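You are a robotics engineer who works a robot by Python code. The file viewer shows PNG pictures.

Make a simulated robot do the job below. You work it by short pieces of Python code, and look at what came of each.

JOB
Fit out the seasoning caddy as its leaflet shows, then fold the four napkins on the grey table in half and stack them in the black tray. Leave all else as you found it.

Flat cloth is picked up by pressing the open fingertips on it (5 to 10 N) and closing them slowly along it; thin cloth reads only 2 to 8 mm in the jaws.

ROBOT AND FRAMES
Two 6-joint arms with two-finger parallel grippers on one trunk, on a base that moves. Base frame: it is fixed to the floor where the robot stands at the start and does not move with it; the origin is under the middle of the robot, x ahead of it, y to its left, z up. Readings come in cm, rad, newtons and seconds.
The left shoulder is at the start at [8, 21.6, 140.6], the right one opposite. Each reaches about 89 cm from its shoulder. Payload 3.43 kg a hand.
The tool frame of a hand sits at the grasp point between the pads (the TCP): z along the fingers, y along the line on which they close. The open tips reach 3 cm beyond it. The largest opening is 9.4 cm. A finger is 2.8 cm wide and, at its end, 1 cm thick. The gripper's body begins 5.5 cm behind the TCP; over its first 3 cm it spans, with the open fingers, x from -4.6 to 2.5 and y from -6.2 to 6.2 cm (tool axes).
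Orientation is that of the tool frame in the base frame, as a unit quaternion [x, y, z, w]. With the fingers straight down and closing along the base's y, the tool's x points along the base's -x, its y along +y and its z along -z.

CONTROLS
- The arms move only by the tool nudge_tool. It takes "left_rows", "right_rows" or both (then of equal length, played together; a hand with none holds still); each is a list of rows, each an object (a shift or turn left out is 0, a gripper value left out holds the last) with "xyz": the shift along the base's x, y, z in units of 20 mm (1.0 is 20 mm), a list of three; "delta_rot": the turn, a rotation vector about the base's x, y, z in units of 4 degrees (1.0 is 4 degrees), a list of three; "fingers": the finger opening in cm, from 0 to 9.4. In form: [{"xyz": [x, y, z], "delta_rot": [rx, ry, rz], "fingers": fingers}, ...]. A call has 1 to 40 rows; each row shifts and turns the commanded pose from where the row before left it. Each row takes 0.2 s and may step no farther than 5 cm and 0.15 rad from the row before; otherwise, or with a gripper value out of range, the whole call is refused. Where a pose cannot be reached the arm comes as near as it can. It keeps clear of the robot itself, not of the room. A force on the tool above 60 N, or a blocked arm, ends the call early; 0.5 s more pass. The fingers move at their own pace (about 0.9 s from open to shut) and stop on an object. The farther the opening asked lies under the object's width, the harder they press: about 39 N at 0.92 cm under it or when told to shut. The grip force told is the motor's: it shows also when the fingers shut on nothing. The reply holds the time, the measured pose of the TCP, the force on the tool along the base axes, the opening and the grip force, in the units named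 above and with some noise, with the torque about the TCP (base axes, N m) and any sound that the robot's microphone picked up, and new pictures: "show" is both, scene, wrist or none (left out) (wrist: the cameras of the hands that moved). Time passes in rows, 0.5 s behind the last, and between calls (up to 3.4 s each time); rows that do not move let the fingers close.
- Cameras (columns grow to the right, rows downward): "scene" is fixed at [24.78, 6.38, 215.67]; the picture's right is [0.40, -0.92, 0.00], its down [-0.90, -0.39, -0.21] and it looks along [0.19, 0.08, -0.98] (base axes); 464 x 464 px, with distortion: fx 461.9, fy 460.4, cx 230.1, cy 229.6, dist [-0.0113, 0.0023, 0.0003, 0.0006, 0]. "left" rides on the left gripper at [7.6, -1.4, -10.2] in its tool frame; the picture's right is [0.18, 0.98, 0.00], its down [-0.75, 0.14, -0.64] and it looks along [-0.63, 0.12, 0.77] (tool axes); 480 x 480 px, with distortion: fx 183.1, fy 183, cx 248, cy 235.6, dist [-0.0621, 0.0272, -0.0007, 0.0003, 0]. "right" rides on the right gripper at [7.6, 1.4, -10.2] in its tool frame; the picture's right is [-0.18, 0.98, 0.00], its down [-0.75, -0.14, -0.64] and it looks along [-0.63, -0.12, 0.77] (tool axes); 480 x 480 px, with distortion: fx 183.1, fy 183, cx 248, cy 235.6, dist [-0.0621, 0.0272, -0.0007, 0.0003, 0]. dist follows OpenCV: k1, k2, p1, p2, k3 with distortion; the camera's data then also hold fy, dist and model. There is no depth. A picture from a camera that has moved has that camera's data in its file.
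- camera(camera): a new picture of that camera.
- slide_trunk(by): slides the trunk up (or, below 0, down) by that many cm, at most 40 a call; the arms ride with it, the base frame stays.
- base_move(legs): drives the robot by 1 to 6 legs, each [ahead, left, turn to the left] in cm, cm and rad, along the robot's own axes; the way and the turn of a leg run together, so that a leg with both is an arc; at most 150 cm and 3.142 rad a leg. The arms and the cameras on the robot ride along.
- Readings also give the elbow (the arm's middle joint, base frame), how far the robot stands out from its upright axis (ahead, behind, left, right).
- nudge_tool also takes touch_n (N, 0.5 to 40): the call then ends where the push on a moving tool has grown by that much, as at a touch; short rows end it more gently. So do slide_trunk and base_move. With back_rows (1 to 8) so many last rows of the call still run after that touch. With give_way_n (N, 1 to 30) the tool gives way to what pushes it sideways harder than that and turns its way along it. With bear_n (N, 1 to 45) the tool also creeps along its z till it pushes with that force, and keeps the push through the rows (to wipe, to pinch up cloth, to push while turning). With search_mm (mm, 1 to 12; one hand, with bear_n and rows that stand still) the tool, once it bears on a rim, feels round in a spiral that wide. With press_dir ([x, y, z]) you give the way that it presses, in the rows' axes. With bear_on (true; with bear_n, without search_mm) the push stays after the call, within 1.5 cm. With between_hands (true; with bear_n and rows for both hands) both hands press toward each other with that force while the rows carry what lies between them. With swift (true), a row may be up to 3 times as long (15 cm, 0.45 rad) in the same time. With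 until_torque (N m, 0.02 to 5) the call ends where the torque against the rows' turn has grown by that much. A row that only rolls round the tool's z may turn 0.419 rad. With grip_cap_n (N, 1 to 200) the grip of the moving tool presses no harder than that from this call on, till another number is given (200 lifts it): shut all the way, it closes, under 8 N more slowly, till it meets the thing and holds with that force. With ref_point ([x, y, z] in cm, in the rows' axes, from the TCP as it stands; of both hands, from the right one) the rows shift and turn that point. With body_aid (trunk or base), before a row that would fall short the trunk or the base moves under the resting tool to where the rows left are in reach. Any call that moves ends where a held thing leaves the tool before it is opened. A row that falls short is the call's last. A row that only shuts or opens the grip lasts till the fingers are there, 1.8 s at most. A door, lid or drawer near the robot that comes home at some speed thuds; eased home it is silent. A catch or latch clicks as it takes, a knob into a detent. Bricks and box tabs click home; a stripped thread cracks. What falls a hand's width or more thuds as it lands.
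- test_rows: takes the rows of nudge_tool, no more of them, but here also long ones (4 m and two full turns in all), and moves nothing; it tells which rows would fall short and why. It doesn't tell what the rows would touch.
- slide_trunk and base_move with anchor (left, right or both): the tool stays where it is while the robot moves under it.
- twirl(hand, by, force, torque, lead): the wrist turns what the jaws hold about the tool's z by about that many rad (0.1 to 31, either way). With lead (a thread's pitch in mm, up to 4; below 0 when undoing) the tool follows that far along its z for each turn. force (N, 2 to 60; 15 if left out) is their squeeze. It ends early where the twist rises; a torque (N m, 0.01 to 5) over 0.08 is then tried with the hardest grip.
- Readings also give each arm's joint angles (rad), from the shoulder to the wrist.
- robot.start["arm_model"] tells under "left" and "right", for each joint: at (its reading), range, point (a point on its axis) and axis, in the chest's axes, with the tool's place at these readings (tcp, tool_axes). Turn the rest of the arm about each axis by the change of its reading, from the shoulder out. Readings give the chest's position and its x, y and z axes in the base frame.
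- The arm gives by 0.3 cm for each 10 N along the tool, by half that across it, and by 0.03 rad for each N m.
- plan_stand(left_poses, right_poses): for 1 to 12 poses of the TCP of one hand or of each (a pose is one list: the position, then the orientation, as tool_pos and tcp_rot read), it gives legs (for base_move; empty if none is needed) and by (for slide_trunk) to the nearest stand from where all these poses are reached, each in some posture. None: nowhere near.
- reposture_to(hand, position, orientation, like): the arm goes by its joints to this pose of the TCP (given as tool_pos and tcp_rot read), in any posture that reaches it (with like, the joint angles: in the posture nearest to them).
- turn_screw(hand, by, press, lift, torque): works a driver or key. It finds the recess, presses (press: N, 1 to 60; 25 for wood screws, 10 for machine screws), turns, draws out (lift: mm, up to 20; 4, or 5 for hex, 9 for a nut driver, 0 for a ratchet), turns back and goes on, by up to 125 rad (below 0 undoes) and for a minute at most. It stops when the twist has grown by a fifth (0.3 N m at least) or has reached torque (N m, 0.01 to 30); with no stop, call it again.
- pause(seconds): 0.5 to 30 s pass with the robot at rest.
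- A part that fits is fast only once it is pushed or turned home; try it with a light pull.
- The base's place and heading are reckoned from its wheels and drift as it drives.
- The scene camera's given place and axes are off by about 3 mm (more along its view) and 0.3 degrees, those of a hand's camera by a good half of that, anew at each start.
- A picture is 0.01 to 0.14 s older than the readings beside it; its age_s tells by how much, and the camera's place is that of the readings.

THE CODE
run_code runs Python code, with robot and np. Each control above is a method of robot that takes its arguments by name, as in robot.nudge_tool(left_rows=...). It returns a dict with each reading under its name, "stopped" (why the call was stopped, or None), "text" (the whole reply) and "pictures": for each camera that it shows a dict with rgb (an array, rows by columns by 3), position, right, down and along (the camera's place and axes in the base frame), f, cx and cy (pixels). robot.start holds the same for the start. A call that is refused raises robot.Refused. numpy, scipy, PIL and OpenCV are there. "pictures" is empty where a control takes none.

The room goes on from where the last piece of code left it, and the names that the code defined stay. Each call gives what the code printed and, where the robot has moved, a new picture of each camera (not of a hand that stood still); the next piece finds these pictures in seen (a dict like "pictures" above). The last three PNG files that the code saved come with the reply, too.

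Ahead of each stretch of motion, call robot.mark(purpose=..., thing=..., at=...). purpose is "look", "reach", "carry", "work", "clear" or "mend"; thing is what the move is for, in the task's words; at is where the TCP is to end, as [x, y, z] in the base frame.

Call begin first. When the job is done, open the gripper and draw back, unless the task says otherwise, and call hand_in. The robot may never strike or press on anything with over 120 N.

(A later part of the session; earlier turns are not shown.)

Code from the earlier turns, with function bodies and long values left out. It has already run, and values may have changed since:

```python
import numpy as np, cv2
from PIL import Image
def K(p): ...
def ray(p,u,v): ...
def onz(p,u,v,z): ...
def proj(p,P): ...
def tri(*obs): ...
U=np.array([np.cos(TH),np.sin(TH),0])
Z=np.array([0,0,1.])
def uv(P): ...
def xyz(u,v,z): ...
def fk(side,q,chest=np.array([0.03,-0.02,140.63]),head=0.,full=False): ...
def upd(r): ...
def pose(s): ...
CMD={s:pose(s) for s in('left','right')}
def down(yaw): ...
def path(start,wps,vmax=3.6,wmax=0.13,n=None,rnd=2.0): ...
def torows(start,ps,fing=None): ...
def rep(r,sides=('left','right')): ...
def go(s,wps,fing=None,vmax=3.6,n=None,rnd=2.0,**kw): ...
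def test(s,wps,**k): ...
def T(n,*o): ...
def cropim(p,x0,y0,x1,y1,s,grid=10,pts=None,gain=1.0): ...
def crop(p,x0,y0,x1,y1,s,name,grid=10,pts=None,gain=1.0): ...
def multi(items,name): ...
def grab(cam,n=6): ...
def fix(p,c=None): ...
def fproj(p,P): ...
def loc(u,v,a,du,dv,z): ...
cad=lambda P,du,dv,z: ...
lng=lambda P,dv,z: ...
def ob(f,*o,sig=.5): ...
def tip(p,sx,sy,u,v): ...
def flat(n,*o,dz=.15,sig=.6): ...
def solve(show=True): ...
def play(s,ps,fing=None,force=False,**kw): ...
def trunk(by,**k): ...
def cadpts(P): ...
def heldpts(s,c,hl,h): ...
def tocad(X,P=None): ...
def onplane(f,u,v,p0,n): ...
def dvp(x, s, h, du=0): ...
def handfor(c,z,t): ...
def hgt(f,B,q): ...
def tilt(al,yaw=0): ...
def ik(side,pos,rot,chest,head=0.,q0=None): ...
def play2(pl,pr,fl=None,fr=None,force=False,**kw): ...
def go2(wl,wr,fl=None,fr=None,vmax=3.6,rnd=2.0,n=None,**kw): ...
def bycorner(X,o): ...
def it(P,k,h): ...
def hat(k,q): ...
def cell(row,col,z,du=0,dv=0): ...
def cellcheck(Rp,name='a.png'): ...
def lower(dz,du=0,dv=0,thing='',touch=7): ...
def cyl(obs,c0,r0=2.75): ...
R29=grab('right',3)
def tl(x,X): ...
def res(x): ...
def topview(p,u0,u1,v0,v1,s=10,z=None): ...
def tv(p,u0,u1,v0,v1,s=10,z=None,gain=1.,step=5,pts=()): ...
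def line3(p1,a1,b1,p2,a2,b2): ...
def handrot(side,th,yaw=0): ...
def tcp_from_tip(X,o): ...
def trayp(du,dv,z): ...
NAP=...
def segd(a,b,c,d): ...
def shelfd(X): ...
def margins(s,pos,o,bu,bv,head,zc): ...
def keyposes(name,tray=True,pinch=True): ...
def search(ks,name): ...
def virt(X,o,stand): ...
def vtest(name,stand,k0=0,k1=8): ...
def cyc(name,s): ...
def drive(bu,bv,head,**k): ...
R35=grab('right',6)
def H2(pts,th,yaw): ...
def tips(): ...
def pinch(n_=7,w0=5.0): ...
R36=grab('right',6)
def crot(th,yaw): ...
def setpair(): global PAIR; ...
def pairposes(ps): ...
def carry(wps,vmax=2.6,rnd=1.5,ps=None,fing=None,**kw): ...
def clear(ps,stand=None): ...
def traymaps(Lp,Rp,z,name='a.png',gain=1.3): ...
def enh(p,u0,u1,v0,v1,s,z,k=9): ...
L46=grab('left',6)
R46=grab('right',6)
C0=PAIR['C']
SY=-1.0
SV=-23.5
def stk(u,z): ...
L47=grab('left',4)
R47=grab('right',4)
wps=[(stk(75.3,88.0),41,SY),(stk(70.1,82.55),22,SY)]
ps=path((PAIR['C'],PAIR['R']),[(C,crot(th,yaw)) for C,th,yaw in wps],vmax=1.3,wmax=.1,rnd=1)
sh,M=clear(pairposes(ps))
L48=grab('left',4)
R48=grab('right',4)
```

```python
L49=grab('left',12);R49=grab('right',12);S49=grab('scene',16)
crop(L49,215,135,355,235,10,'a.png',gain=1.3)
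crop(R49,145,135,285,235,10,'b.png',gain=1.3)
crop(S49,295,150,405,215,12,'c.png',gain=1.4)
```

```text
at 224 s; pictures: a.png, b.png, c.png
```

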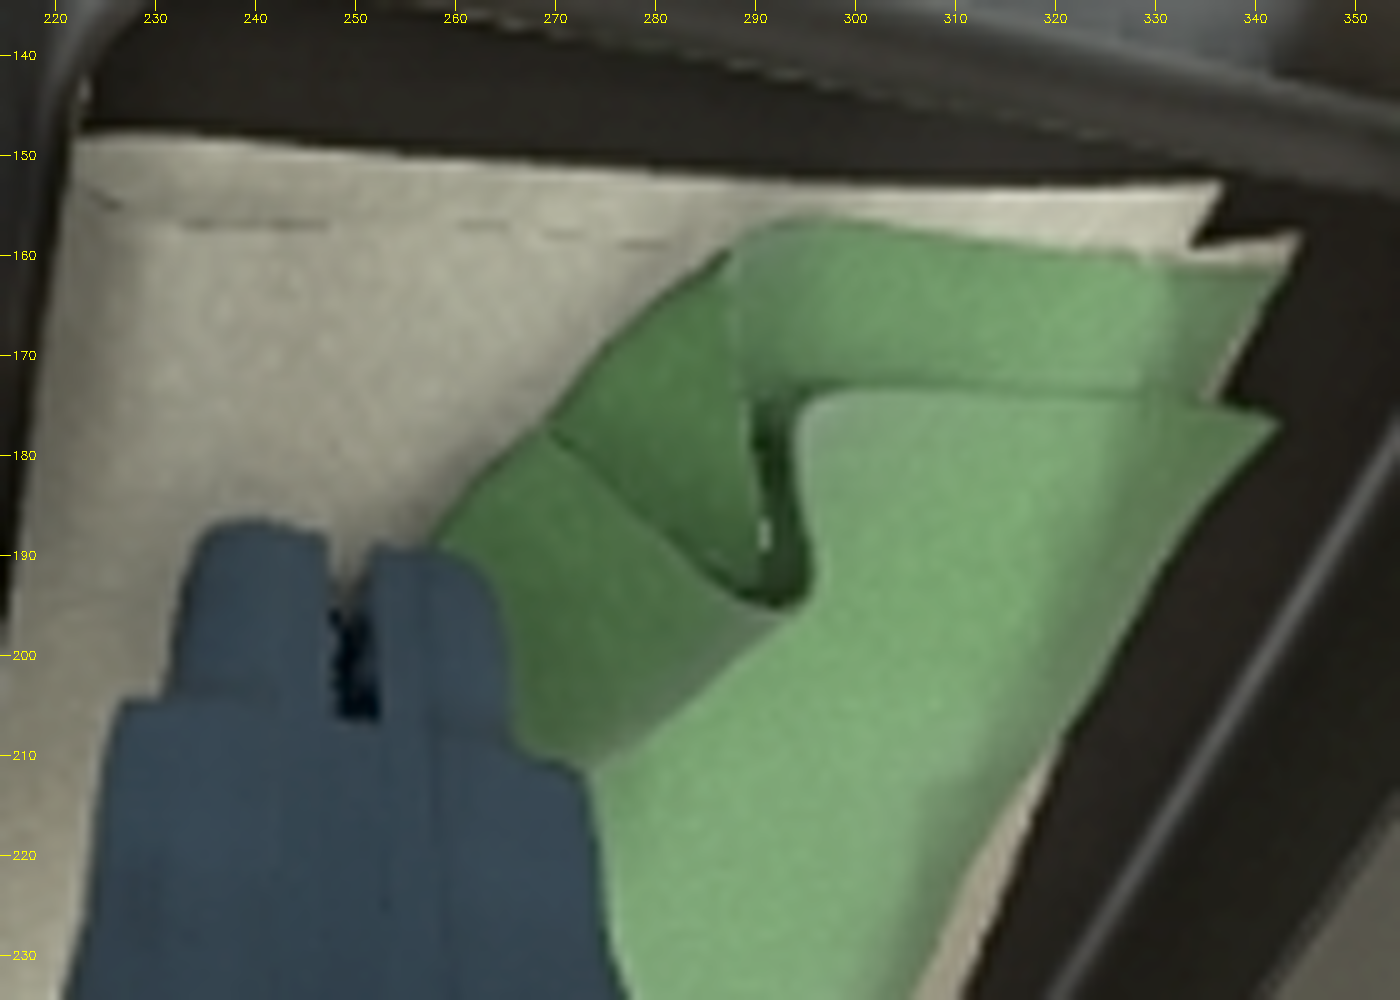

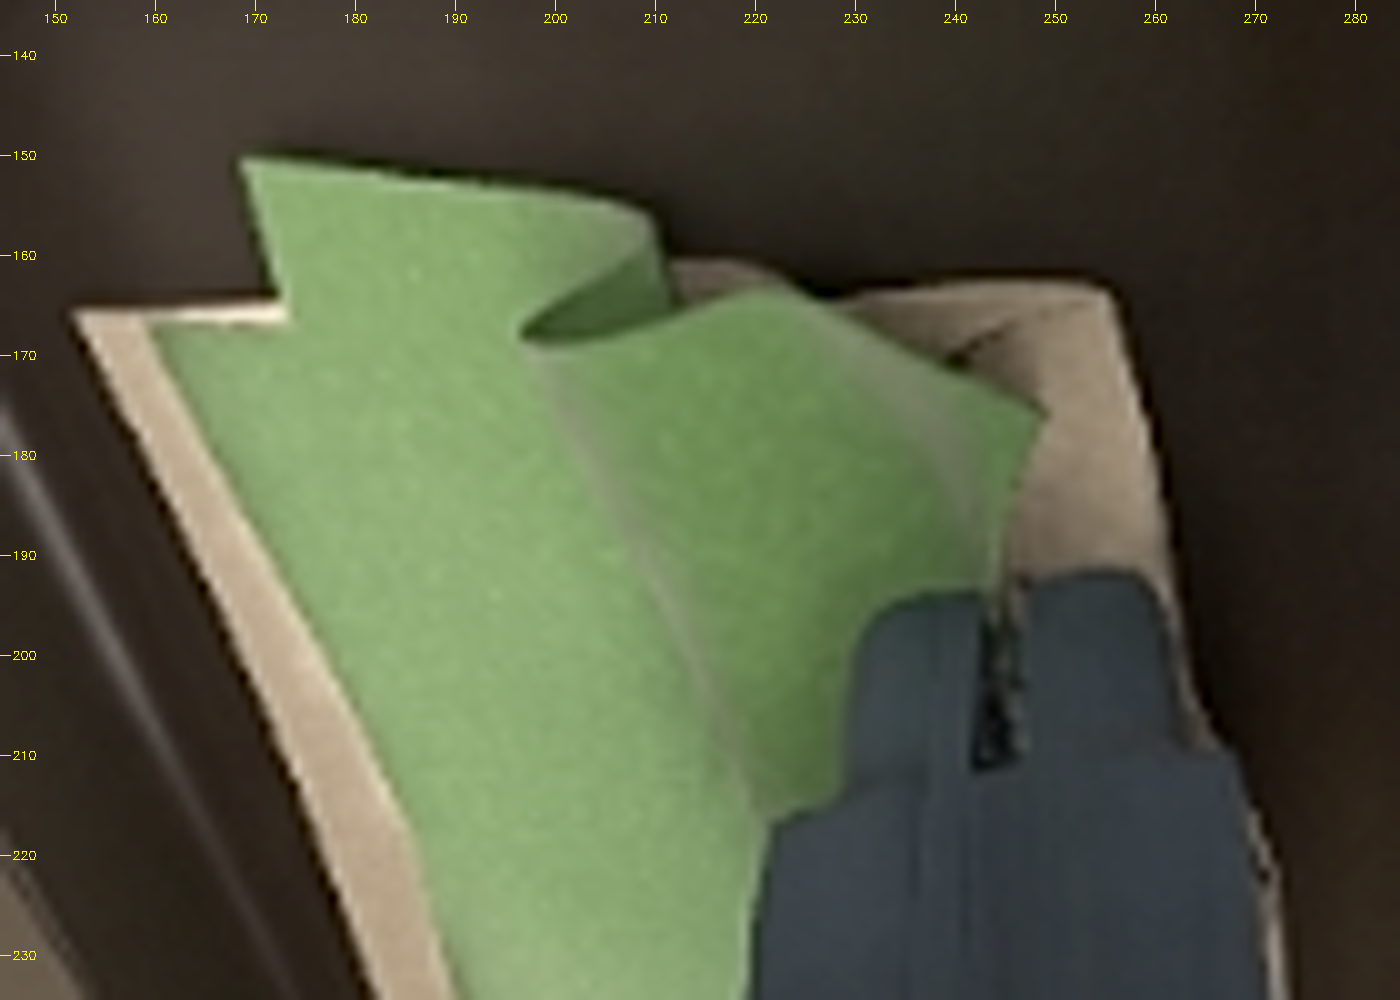

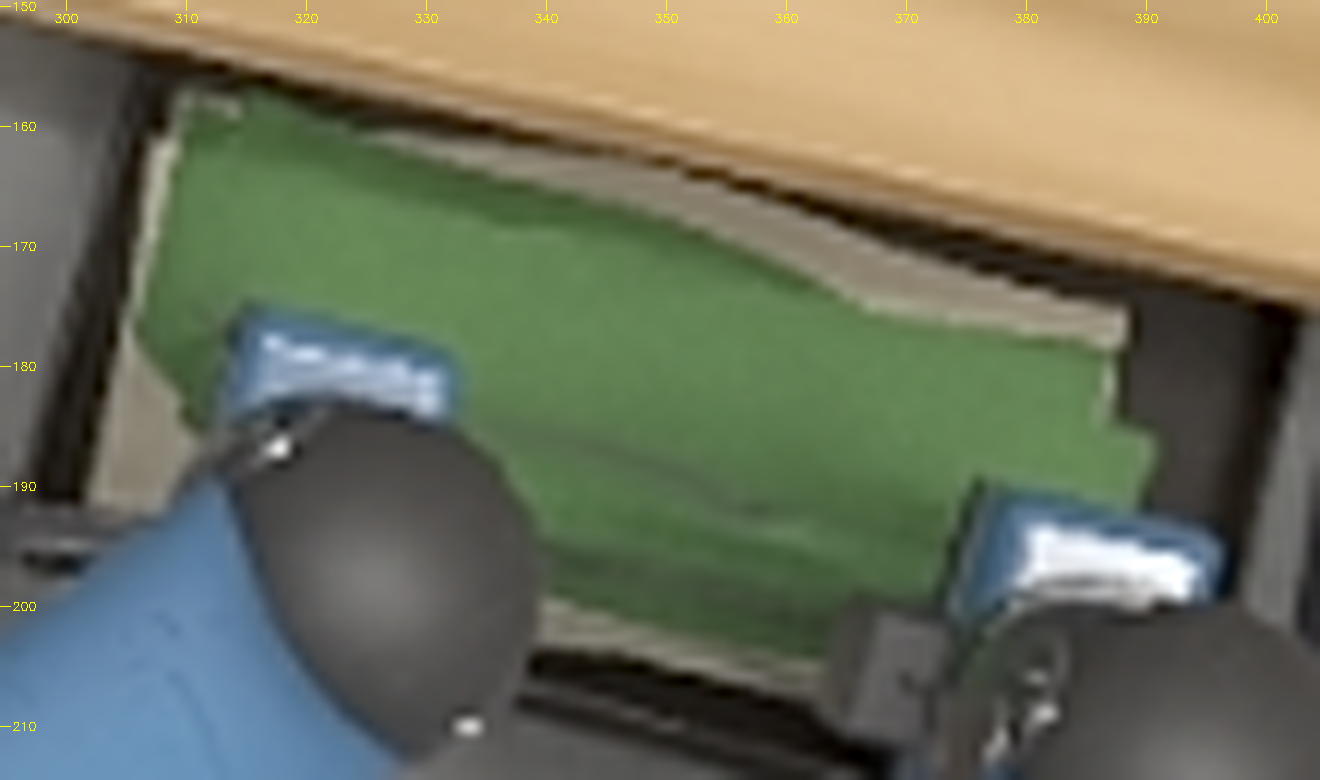

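```python
robot.mark(purpose='work',thing='green napkin',at=(CMD['right'][0]-.6*U).tolist())
r=carry([(stk(69.4,82.3),16,SY+1.2)],vmax=.5,touch_n=8)
robot.mark(purpose='clear',thing='green napkin',at=(CMD['right'][0]+5*Z).tolist())
rows=[{'fingers':1.5}]
r=upd(robot.nudge_tool(left_rows=rows,right_rows=rows))
C=PAIR['C']
wps=[(C+2.2*Z-.8*U,19,0),(C+5*Z-1.8*U,24,0)]
ps=path((PAIR['C'],PAIR['R']),[(C_,crot(th,yaw)) for C_,th,yaw in wps],vmax=1.4,wmax=.08,rnd=.8)
sh,M=clear(pairposes(ps));assert sh>2
r=carry(None,ps=ps,fing=[None,None,None]+[4.0]*(len(ps)-3))
L50=grab('left',10);R50=grab('right',10);S50=grab('scene',10)
traymaps(L50,R50,80.8)
multi([(L50,220,125,350,225,6,1.3),(R50,145,100,275,220,6,1.3)],'b.png')
Image.fromarray(tv(S50,63,86,-42,-6,25,81,1.3)).save('c.png')
```

```text
t 225.1 stopped: None
left uv [ 68.63 -14.74  84.76] err [ 0.09 -0.1  -0.42] rot err [-0.1  -0.1   0.01] F [1.0, -1.1, -0.6] T [-0.01, 0.02, -0.09] w 0.17 16.5 q [-0.672, 0.663, 0.0, 0.761, -0.185, -1.21, -0.843]
right uv [ 68.65 -32.22  84.69] err [ 0.06 -0.05 -0.5 ] rot err [-0.17  0.07 -0.31] F [0.4, 0.4, 0.7] T [0.26, -0.03, -0.04] w 0.2 21.4 q [0.206, 0.262, 0.0, 1.407, 0.054, -1.395, -1.791]
tips [array([ 69.46, -14.73,  81.88]), array([ 69.48, -32.23,  81.81])]
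shelf 6.7 reach,fold,pitch,bottles,table [ 2.2 23.2 16.1  2.2 13.2]
t 227.7 stopped: None
left uv [ 66.43 -14.71  89.58] err [ 0.05 -0.07 -0.46] rot err [-0.05  0.07  0.  ] F [0.1, -3.0, -0.6] T [0.19, -0.12, 0.11] w 3.98 0.1 q [-0.73, 0.494, 0.0, 1.178, -0.281, -1.36, -0.82]
right uv [ 66.5  -32.21  89.57] err [ 0.13 -0.04 -0.47] rot err [ 0.04  0.42 -0.1 ] F [0.9, -1.7, 1.2] T [0.15, -0.02, -0.24] w 3.98 0.2 q [0.232, 0.138, 0.0, 1.696, 0.094, -1.429, -1.808]
tips [array([ 67.64, -14.7 ,  86.84]), array([ 67.71, -32.21,  86.83])]
at 228 s; pictures: scene, right, left, a.png, b.png, c.png
```

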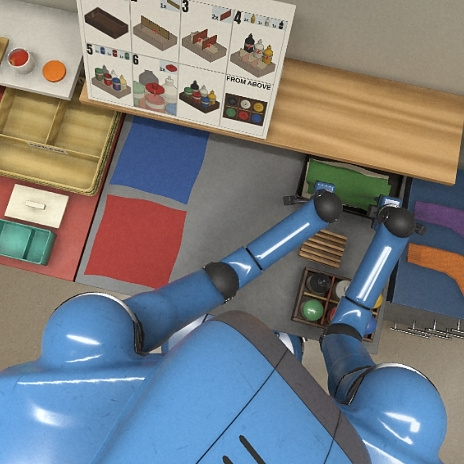

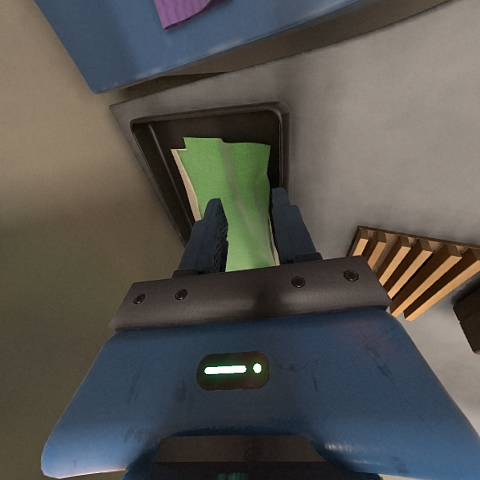

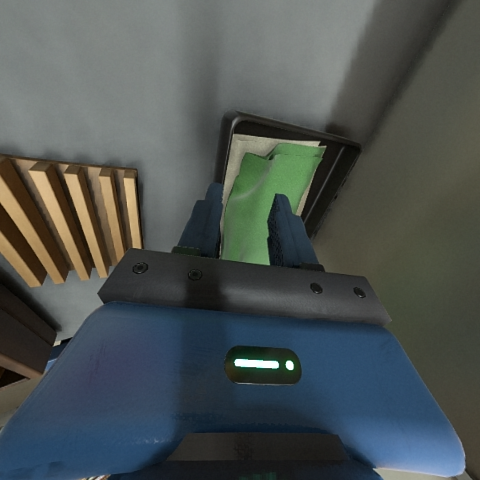

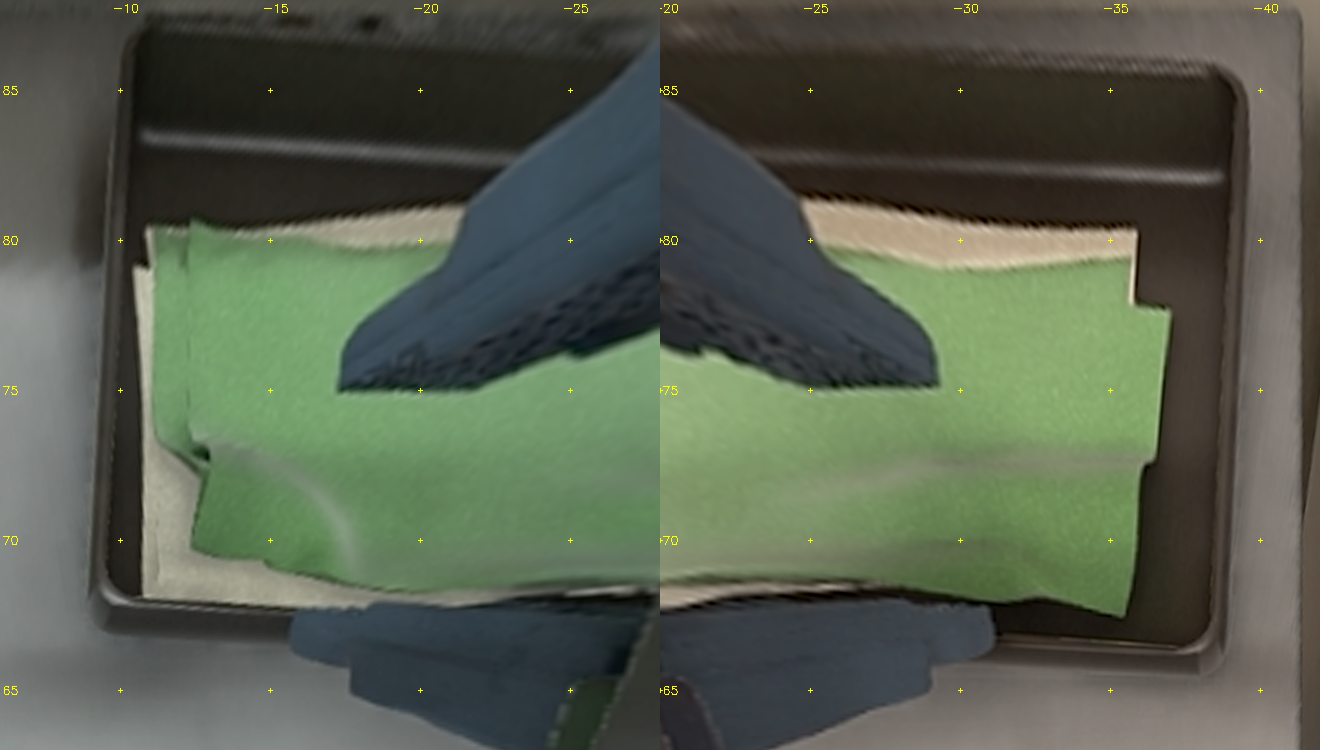

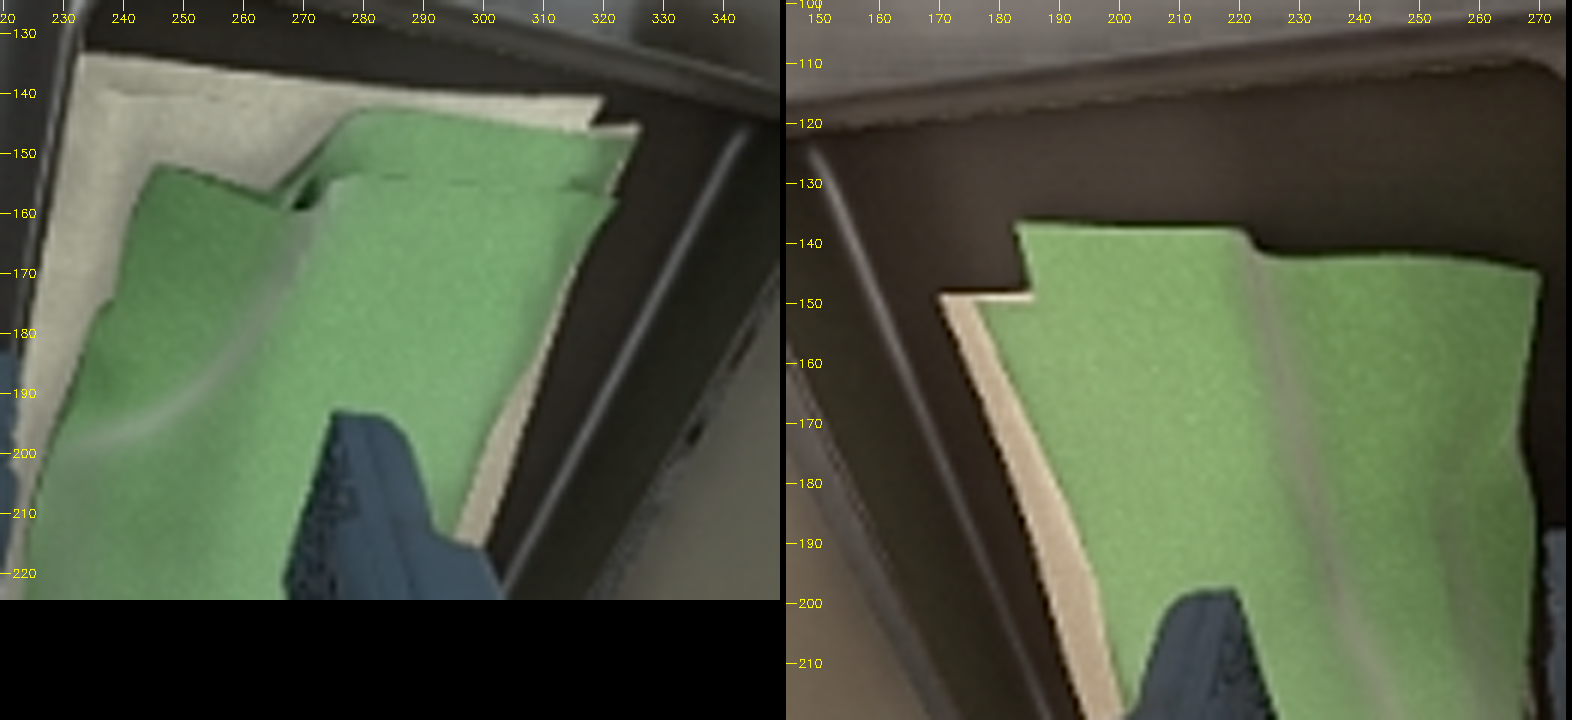

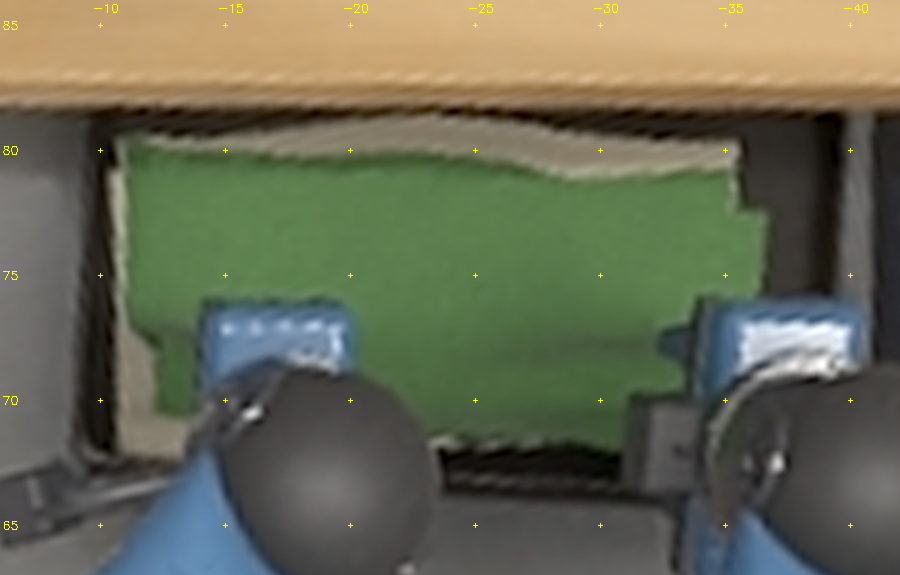

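```python
print('floor thing',uv(onz(fix(R35),392,262,0)),uv(onz(fix(R36),412,262,0)),tri((fix(R35),424,298),(fix(R36),447,302)))
print('left leg?',uv(onz(fix(R29),424,2,0)))
Image.fromarray(tv(S50,26,60,17,51,22)).save('a.png')
S2=(11,10,10,139)
NAP['red']=((43.25+.78,43.4),(43.2+.08,24.2))
HOV=H2([xyz(*q,85.5) for q in NAP['red']],0,0)
vl=virt(*HOV[0],S2);vr=virt(*HOV[1],S2);print(uv(vl[0]),uv(vr[0]))
wl=[(tcp_from_tip(xyz(63,8,88.5),handrot('left',18,-3)),handrot('left',18,-3)),vl]
wr=[(tcp_from_tip(xyz(62,-10,88.5),handrot('right',18,-3)),handrot('right',18,-3)),vr]
n=max(len(path(CMD['left'],wl,vmax=3.4)),len(path(CMD['right'],wr,vmax=3.4)))
pl=path(CMD['left'],wl,vmax=3.4,n=n,rnd=3);pr=path(CMD['right'],wr,vmax=3.4,n=n,rnd=3)
clear([pl,pr]);print(robot.test_rows(left_rows=torows(CMD['left'],pl),right_rows=torows(CMD['right'],pr))['text'])
```

```text
floor thing [-57.24 121.79   0.  ] [-59.73 121.56   0.  ] (array([-83.52, 113.13,  31.49]), [0.1, 0.1])
left leg? [94.65 50.05  0.  ]
[49.54 25.64 88.51] [45.37  6.89 88.51]
shelf 7.3 reach,fold,pitch,bottles,table [ 7.6 16.   2.5  3.4 12.2]
every row is in reach
at 228 s; pictures: scene, a.png
```

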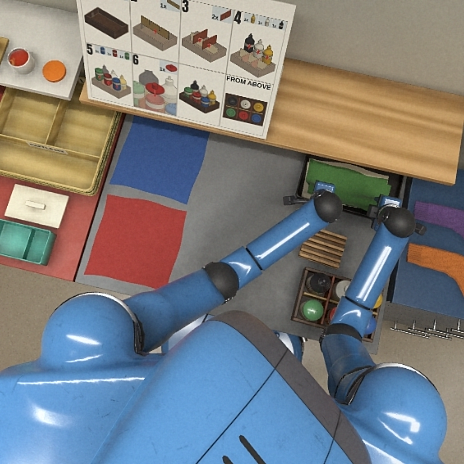

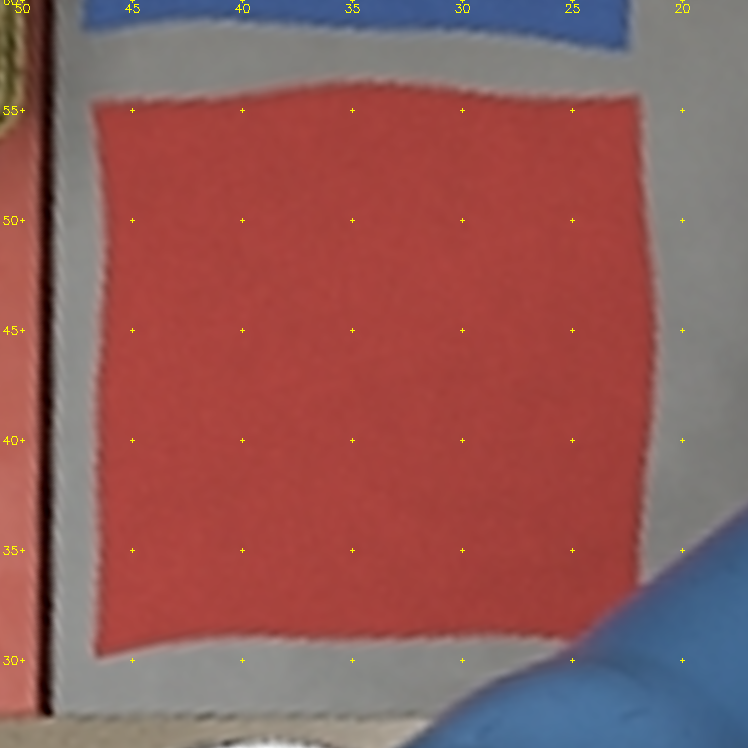

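```python
import inspect
print(NAP, HOV)
print(tips())
print(len(pl),len(pr))
```

```text
{'cream': ((43.4, 14.9), (42.6, -2.4)), 'red': ((44.03, 43.4), (43.28, 24.2)), 'green': ((70.6, 14.8), (70.8, -2.5)), 'blue': ((71.1, 42.4), (70.5, 25.0))} [(array([35.64837793, 50.51132596, 88.5       ]), Rotation.from_matrix(array([[-0.17709014,  0.98419464,  0.        ],
                            [ 0.98419464,  0.17709014,  0.        ],
                            [ 0.        ,  0.        , -1.        ]]))), (array([38.31036258, 31.48197133, 88.5       ]), Rotation.from_matrix(array([[ 0.17709014, -0.98419464,  0.        ],
                            [-0.98419464, -0.17709014, -0.        ],
                            [ 0.        ,  0.        , -1.        ]])))]
[array([ 67.64, -14.7 ,  86.84]), array([ 67.71, -32.21,  86.83])]
17 17
at 228 s; pictures: none, as the robot has not moved
```

```python
for a,b in zip(pl,pr):
    print(uv(a[0]+a[1].apply([0,0,3.])).round(1),uv(b[0]+b[1].apply([0,0,3.])).round(1))
print(clear([pl,pr]))
S=grab('scene')
Image.fromarray(tv(S,22,92,-45,55,9,80.2,1.2,pts=NAP['red']+NAP['blue'])).save('a.png')
```

```text
[ 67.5 -14.   87.3] [ 67.4 -31.6  87.3]
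[ 67.1 -12.2  87.4] [ 67.  -29.7  87.4]
[66.5 -9.2 87.6] [ 66.2 -26.7  87.6]
[65.9 -6.2 87.7] [ 65.4 -23.6  87.8]
[65.3 -3.2 87.9] [ 64.7 -20.6  87.9]
[64.7 -0.2 88.1] [ 63.9 -17.5  88.1]
[64.   2.8 88.2] [ 63.1 -14.4  88.2]
[63.3  5.8 88.3] [ 62.1 -11.5  88.3]
[62.2  8.6 88.2] [60.5 -8.9 88.2]
[60.5 11.2 87.9] [58.5 -6.5 87.8]
[58.7 13.7 87.5] [56.2 -4.2 87.4]
[56.8 16.2 87.1] [54.  -1.9 87. ]
[54.9 18.6 86.7] [51.7  0.4 86.6]
[53.  21.2 86.2] [49.4  2.7 86.2]
[51.1 23.6 85.8] [47.2  5.  85.8]
[49.9 25.1 85.6] [45.8  6.4 85.6]
[49.5 25.6 85.5] [45.4  6.9 85.5]
shelf 7.3 reach,fold,pitch,bottles,table [ 7.6 16.   2.5  3.4 12.2]
(np.float64(7.288402753977745), array([ 7.59793315, 16.00633212,  2.47728138,  3.4404433 , 12.20204653]))
at 228 s; pictures: a.png
```

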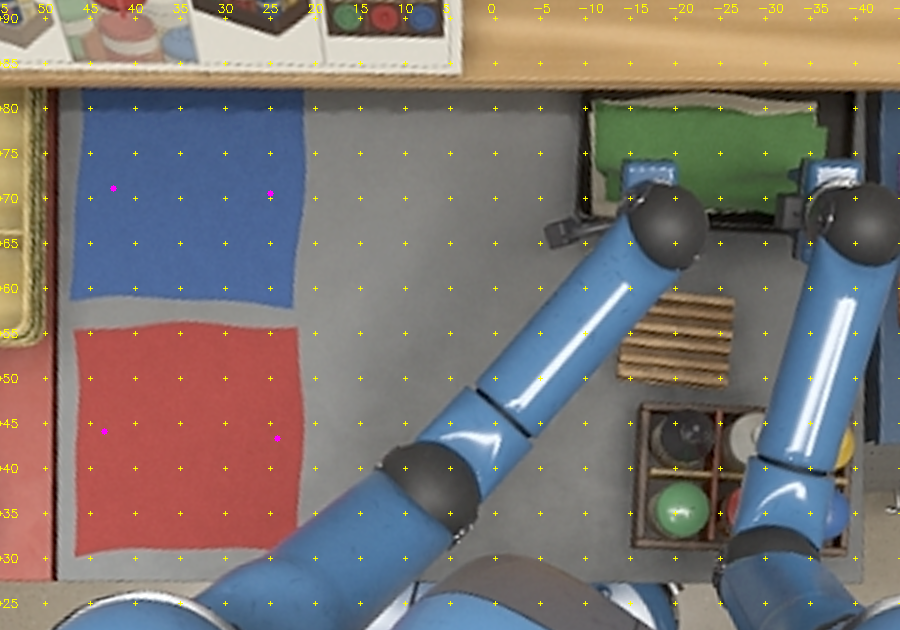

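```python
robot.mark(purpose='reach',thing='red napkin',at=[float(x) for x in HOV[0][0]])
play2(pl,pr,4.0,4.0)
drive(11,10,10)
print(tips())
Lp=grab('left');Rp=grab('right');S=grab('scene')
Image.fromarray(np.hstack([tv(Lp,26,62,28,54,20,80.2,1.2,pts=NAP['red']),tv(Rp,26,62,14,40,20,80.2,1.2,pts=NAP['red'])])).save('a.png')
```

```text
t 231.5 stopped: None
left uv [49.6  25.58 88.07] err [ 0.06 -0.06 -0.44] rot err [-0.   -0.32  0.25] F [0.9, -0.4, -0.3] T [0.18, 0.12, -0.02] w 3.98 0.0 q [0.175, -0.115, 0.0, 1.991, 0.002, -1.871, -1.918]
right uv [45.49  6.92 87.99] err [ 0.12  0.03 -0.52] rot err [-0.08  0.57 -0.24] F [0.5, -0.1, -0.2] T [-0.07, -0.07, -0.19] w 3.98 0.1 q [-0.841, 0.131, 0.0, 1.71, 0.007, -1.848, -0.545]
t 233.3 stopped: None
left uv [43.77 43.59 88.06] err [0. 0. 0.] rot err [0. 0. 0.] F [0.2, -0.7, 0.5] T [0.16, 0.02, 0.03] w 3.98 0.1 q [0.173, -0.115, 0.0, 1.99, 0.002, -1.871, -1.916]
right uv [43.13 24.46 88.02] err [0. 0. 0.] rot err [0. 0. 0.] F [0.3, 0.1, 0.5] T [-0.02, -0.01, -0.17] w 3.98 0.1 q [-0.84, 0.129, 0.0, 1.714, 0.009, -1.848, -0.546]
base [11.05 10.09  0.  ] 10.483462249459935
[array([43.78, 43.59, 85.06]), array([43.1 , 24.45, 85.02])]
at 233 s; pictures: scene, right, left, a.png
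```

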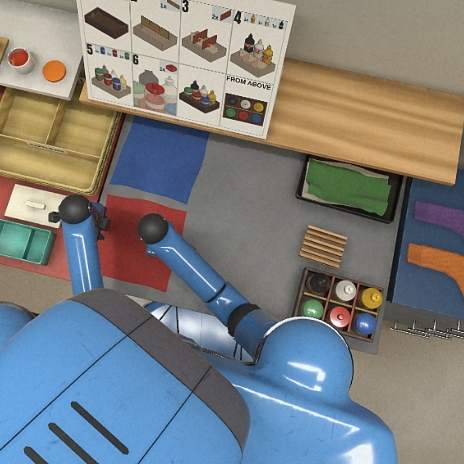

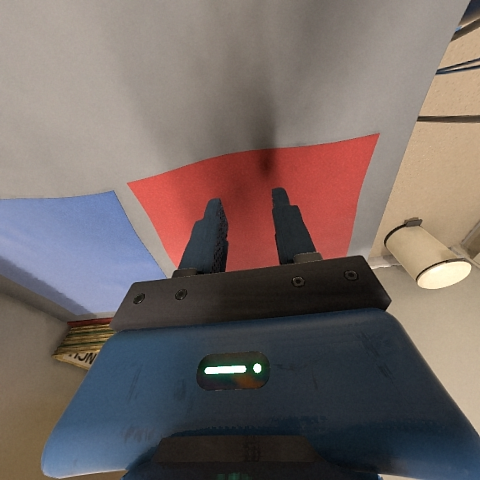

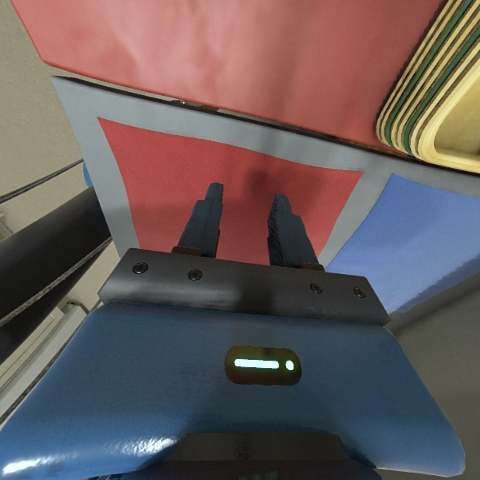

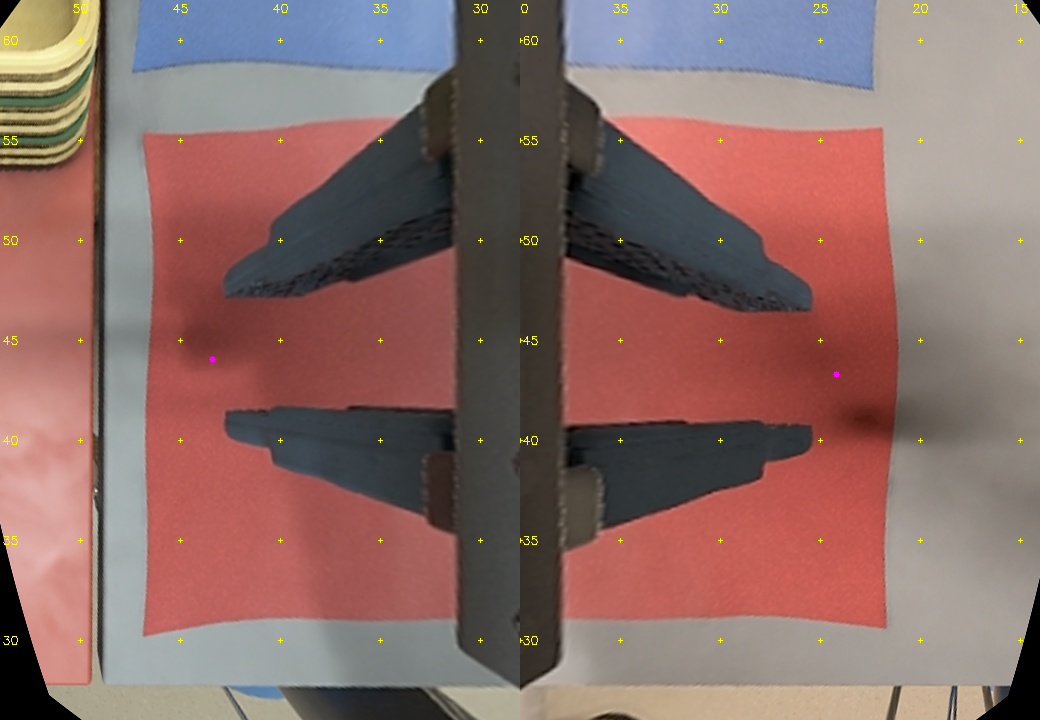

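```python
NAP['red']=((43.85,43.45),(43.25,24.3))
G=H2([xyz(u,v,80.5) for u,v in NAP['red']],0,0)
robot.mark(purpose='reach',thing='red napkin',at=[float(x) for x in G[0][0]])
go2([G[0]],[G[1]],4.0,4.0,vmax=2.0)
print(tips())
robot.mark(purpose='work',thing='red napkin',at=[float(x) for x in G[0][0]])
pinch(8,4.0)
Lp=grab('left');Rp=grab('right')
Image.fromarray(np.hstack([tv(Lp,26,62,28,54,20,80.2,1.2,pts=NAP['red']),tv(Rp,26,62,14,40,20,80.2,1.2,pts=NAP['red'])])).save('a.png')
```

```text
t 234.9 stopped: None
left uv [43.8  43.43 83.51] err [-0.05 -0.02  0.01] rot err [ 0.01 -0.16  0.1 ] F [0.3, 0.7, -0.3] T [-0.23, 0.02, 0.24] w 3.98 0.1 q [0.171, -0.129, 0.0, 1.861, 0.002, -1.728, -1.922]
right uv [43.26 24.27 83.49] err [ 0.01 -0.03 -0.01] rot err [-0.01  0.16  0.1 ] F [0.7, -1.0, 0.7] T [0.16, -0.03, 0.09] w 3.98 0.1 q [-0.84, 0.115, 0.0, 1.59, 0.002, -1.707, -0.55]
[array([43.81, 43.43, 80.51]), array([43.25, 24.27, 80.49])]
t 239.5 stopped: None
left uv [43.93 43.35 83.1 ] err [0. 0. 0.] rot err [0. 0. 0.] F [1.1, 0.1, 8.1] T [-0.25, -0.09, 0.1] w 0.17 38.3 q [0.164, -0.129, 0.0, 1.845, -0.002, -1.709, -1.92]
right uv [43.22 24.29 83.12] err [0. 0. 0.] rot err [0. 0. 0.] F [-0.8, 1.1, 9.5] T [-0.15, 0.06, -0.02] w 0.2 37.6 q [-0.84, 0.113, 0.0, 1.578, 0.002, -1.688, -0.552]
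tips [array([43.96, 43.36, 80.1 ]), array([43.23, 24.3 , 80.12])]
at 240 s; pictures: scene, right, left, a.png
```

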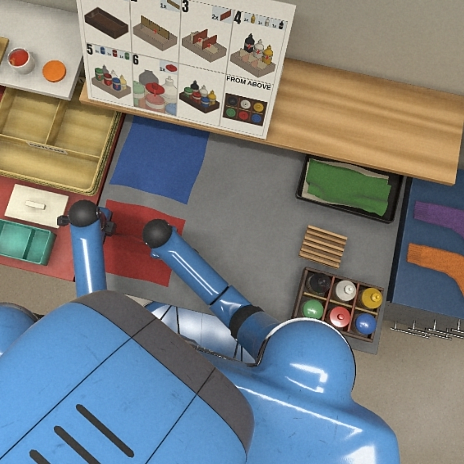

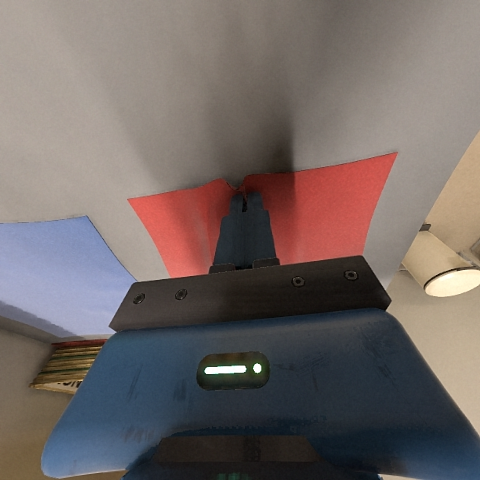

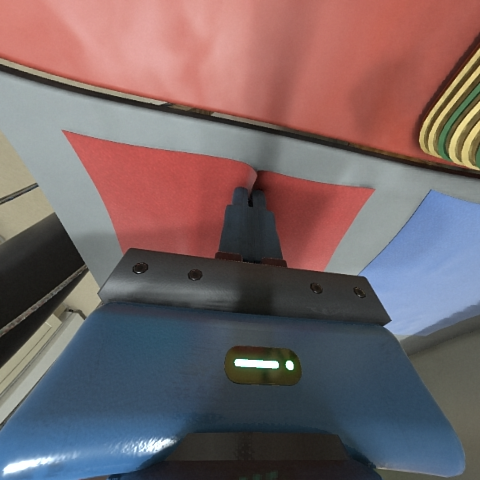

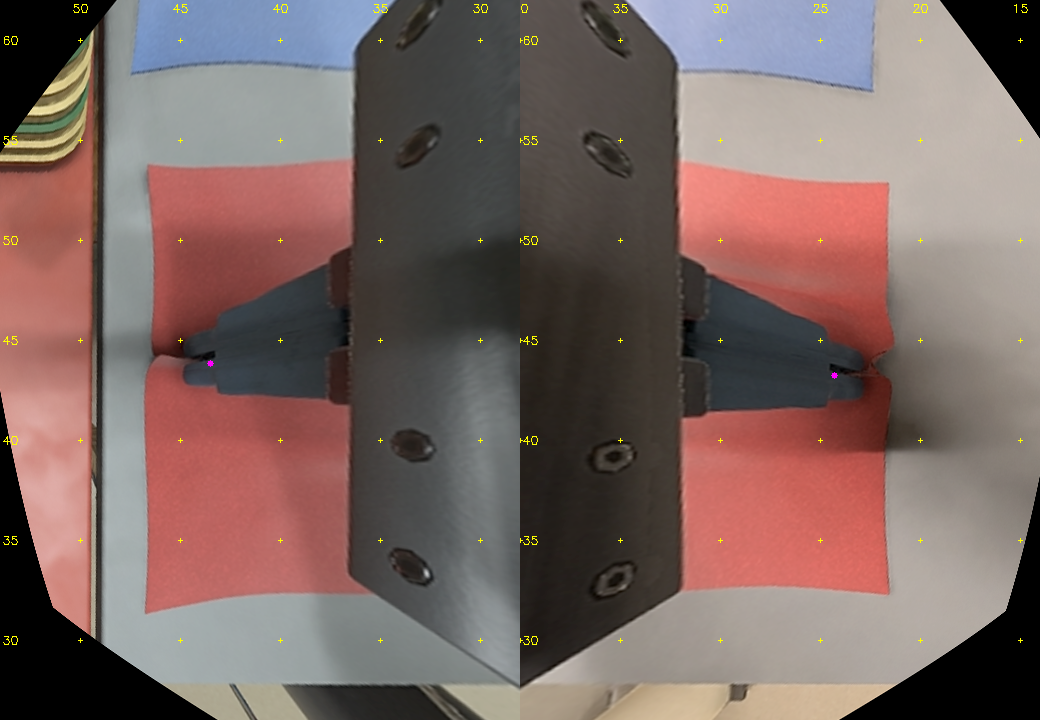

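```python
robot.mark(purpose='mend',thing='red napkin',at=[float(x) for x in CMD['left'][0]])
rows=[{'fingers':w} for w in (1.4,2.0,2.6,3.1)]+[{'xyz':[0,0,0]}]
r=upd(robot.nudge_tool(left_rows=rows,bear_n=6))
CMD['left']=pose('left');rep(r);print(tips())
Lp=grab('left');Rp=grab('right')
Image.fromarray(np.hstack([tv(Lp,26,62,28,54,20,80.2,1.2,pts=NAP['red']),tv(Rp,26,62,14,40,20,80.2,1.2,pts=NAP['red'])])).save('a.png')
```

```text
t 241.7 stopped: None
left uv [44.03 43.38 83.1 ] err [0. 0. 0.] rot err [0. 0. 0.] F [6.1, -1.5, 5.9] T [-0.06, 0.36, -0.01] w 3.03 0.2 q [0.166, -0.124, 0.0, 1.841, 0.0, -1.712, -1.92]
right uv [43.23 24.29 83.12] err [0.01 0.   0.  ] rot err [0.07 0.09 0.  ] F [-1.7, 1.1, 9.5] T [-0.13, 0.08, -0.04] w 0.2 37.0 q [-0.84, 0.113, 0.0, 1.58, 0.002, -1.689, -0.55]
[array([44.04, 43.39, 80.1 ]), array([43.24, 24.3 , 80.12])]
at 242 s; pictures: scene, left, a.png
```

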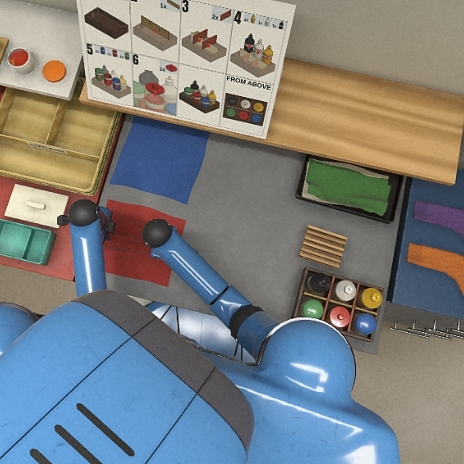

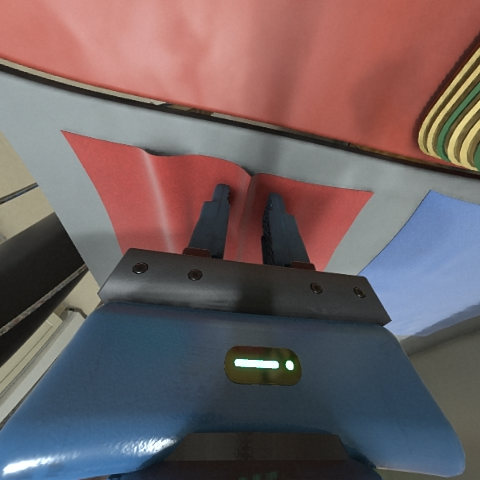

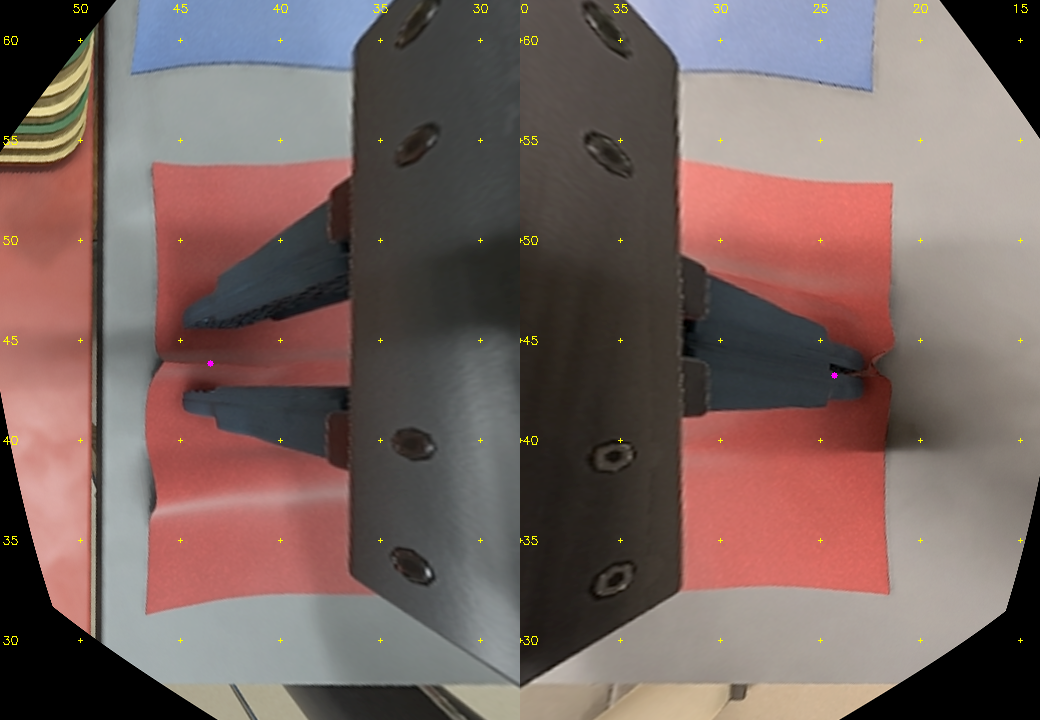

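```python
g=H2([xyz(42.6,43.45,82.0),xyz(43.25,24.3,80.1)],0,0)[0]
g0=H2([xyz(43.9,43.45,81.8),xyz(43.25,24.3,80.1)],0,0)[0]
ps=path(CMD['left'],[g0,g],vmax=1.5,rnd=.4)
rows=torows(CMD['left'],ps,[None]*(len(ps)-2)+[3.6,3.6])
r=upd(robot.nudge_tool(left_rows=rows));CMD['left']=ps[-1];rep(r);print(tips())
Lp=grab('left');Rp=grab('right')
Image.fromarray(np.hstack([tv(Lp,26,62,28,54,20,80.2,1.2,pts=NAP['red']),tv(Rp,26,62,14,40,20,80.2,1.2,pts=NAP['red'])])).save('a.png')
crop(Lp,40,90,400,290,3,'b.png')
```

```text
t 243.5 stopped: None
left uv [42.5  43.54 84.62] err [-0.1   0.09 -0.38] rot err [0.16 0.01 0.03] F [0.1, -1.0, 0.6] T [0.2, 0.13, 0.06] w 3.57 0.1 q [0.187, -0.157, 0.0, 1.922, -0.002, -1.763, -1.941]
right uv [43.22 24.29 83.12] err [0. 0. 0.] rot err [-0.09  0.07  0.  ] F [-1.4, 0.3, 9.8] T [-0.16, 0.07, -0.06] w 0.2 37.2 q [-0.84, 0.113, 0.0, 1.58, 0.002, -1.689, -0.55]
[array([42.5 , 43.55, 81.62]), array([43.23, 24.3 , 80.12])]
at 244 s; pictures: scene, left, a.png, b.png
```

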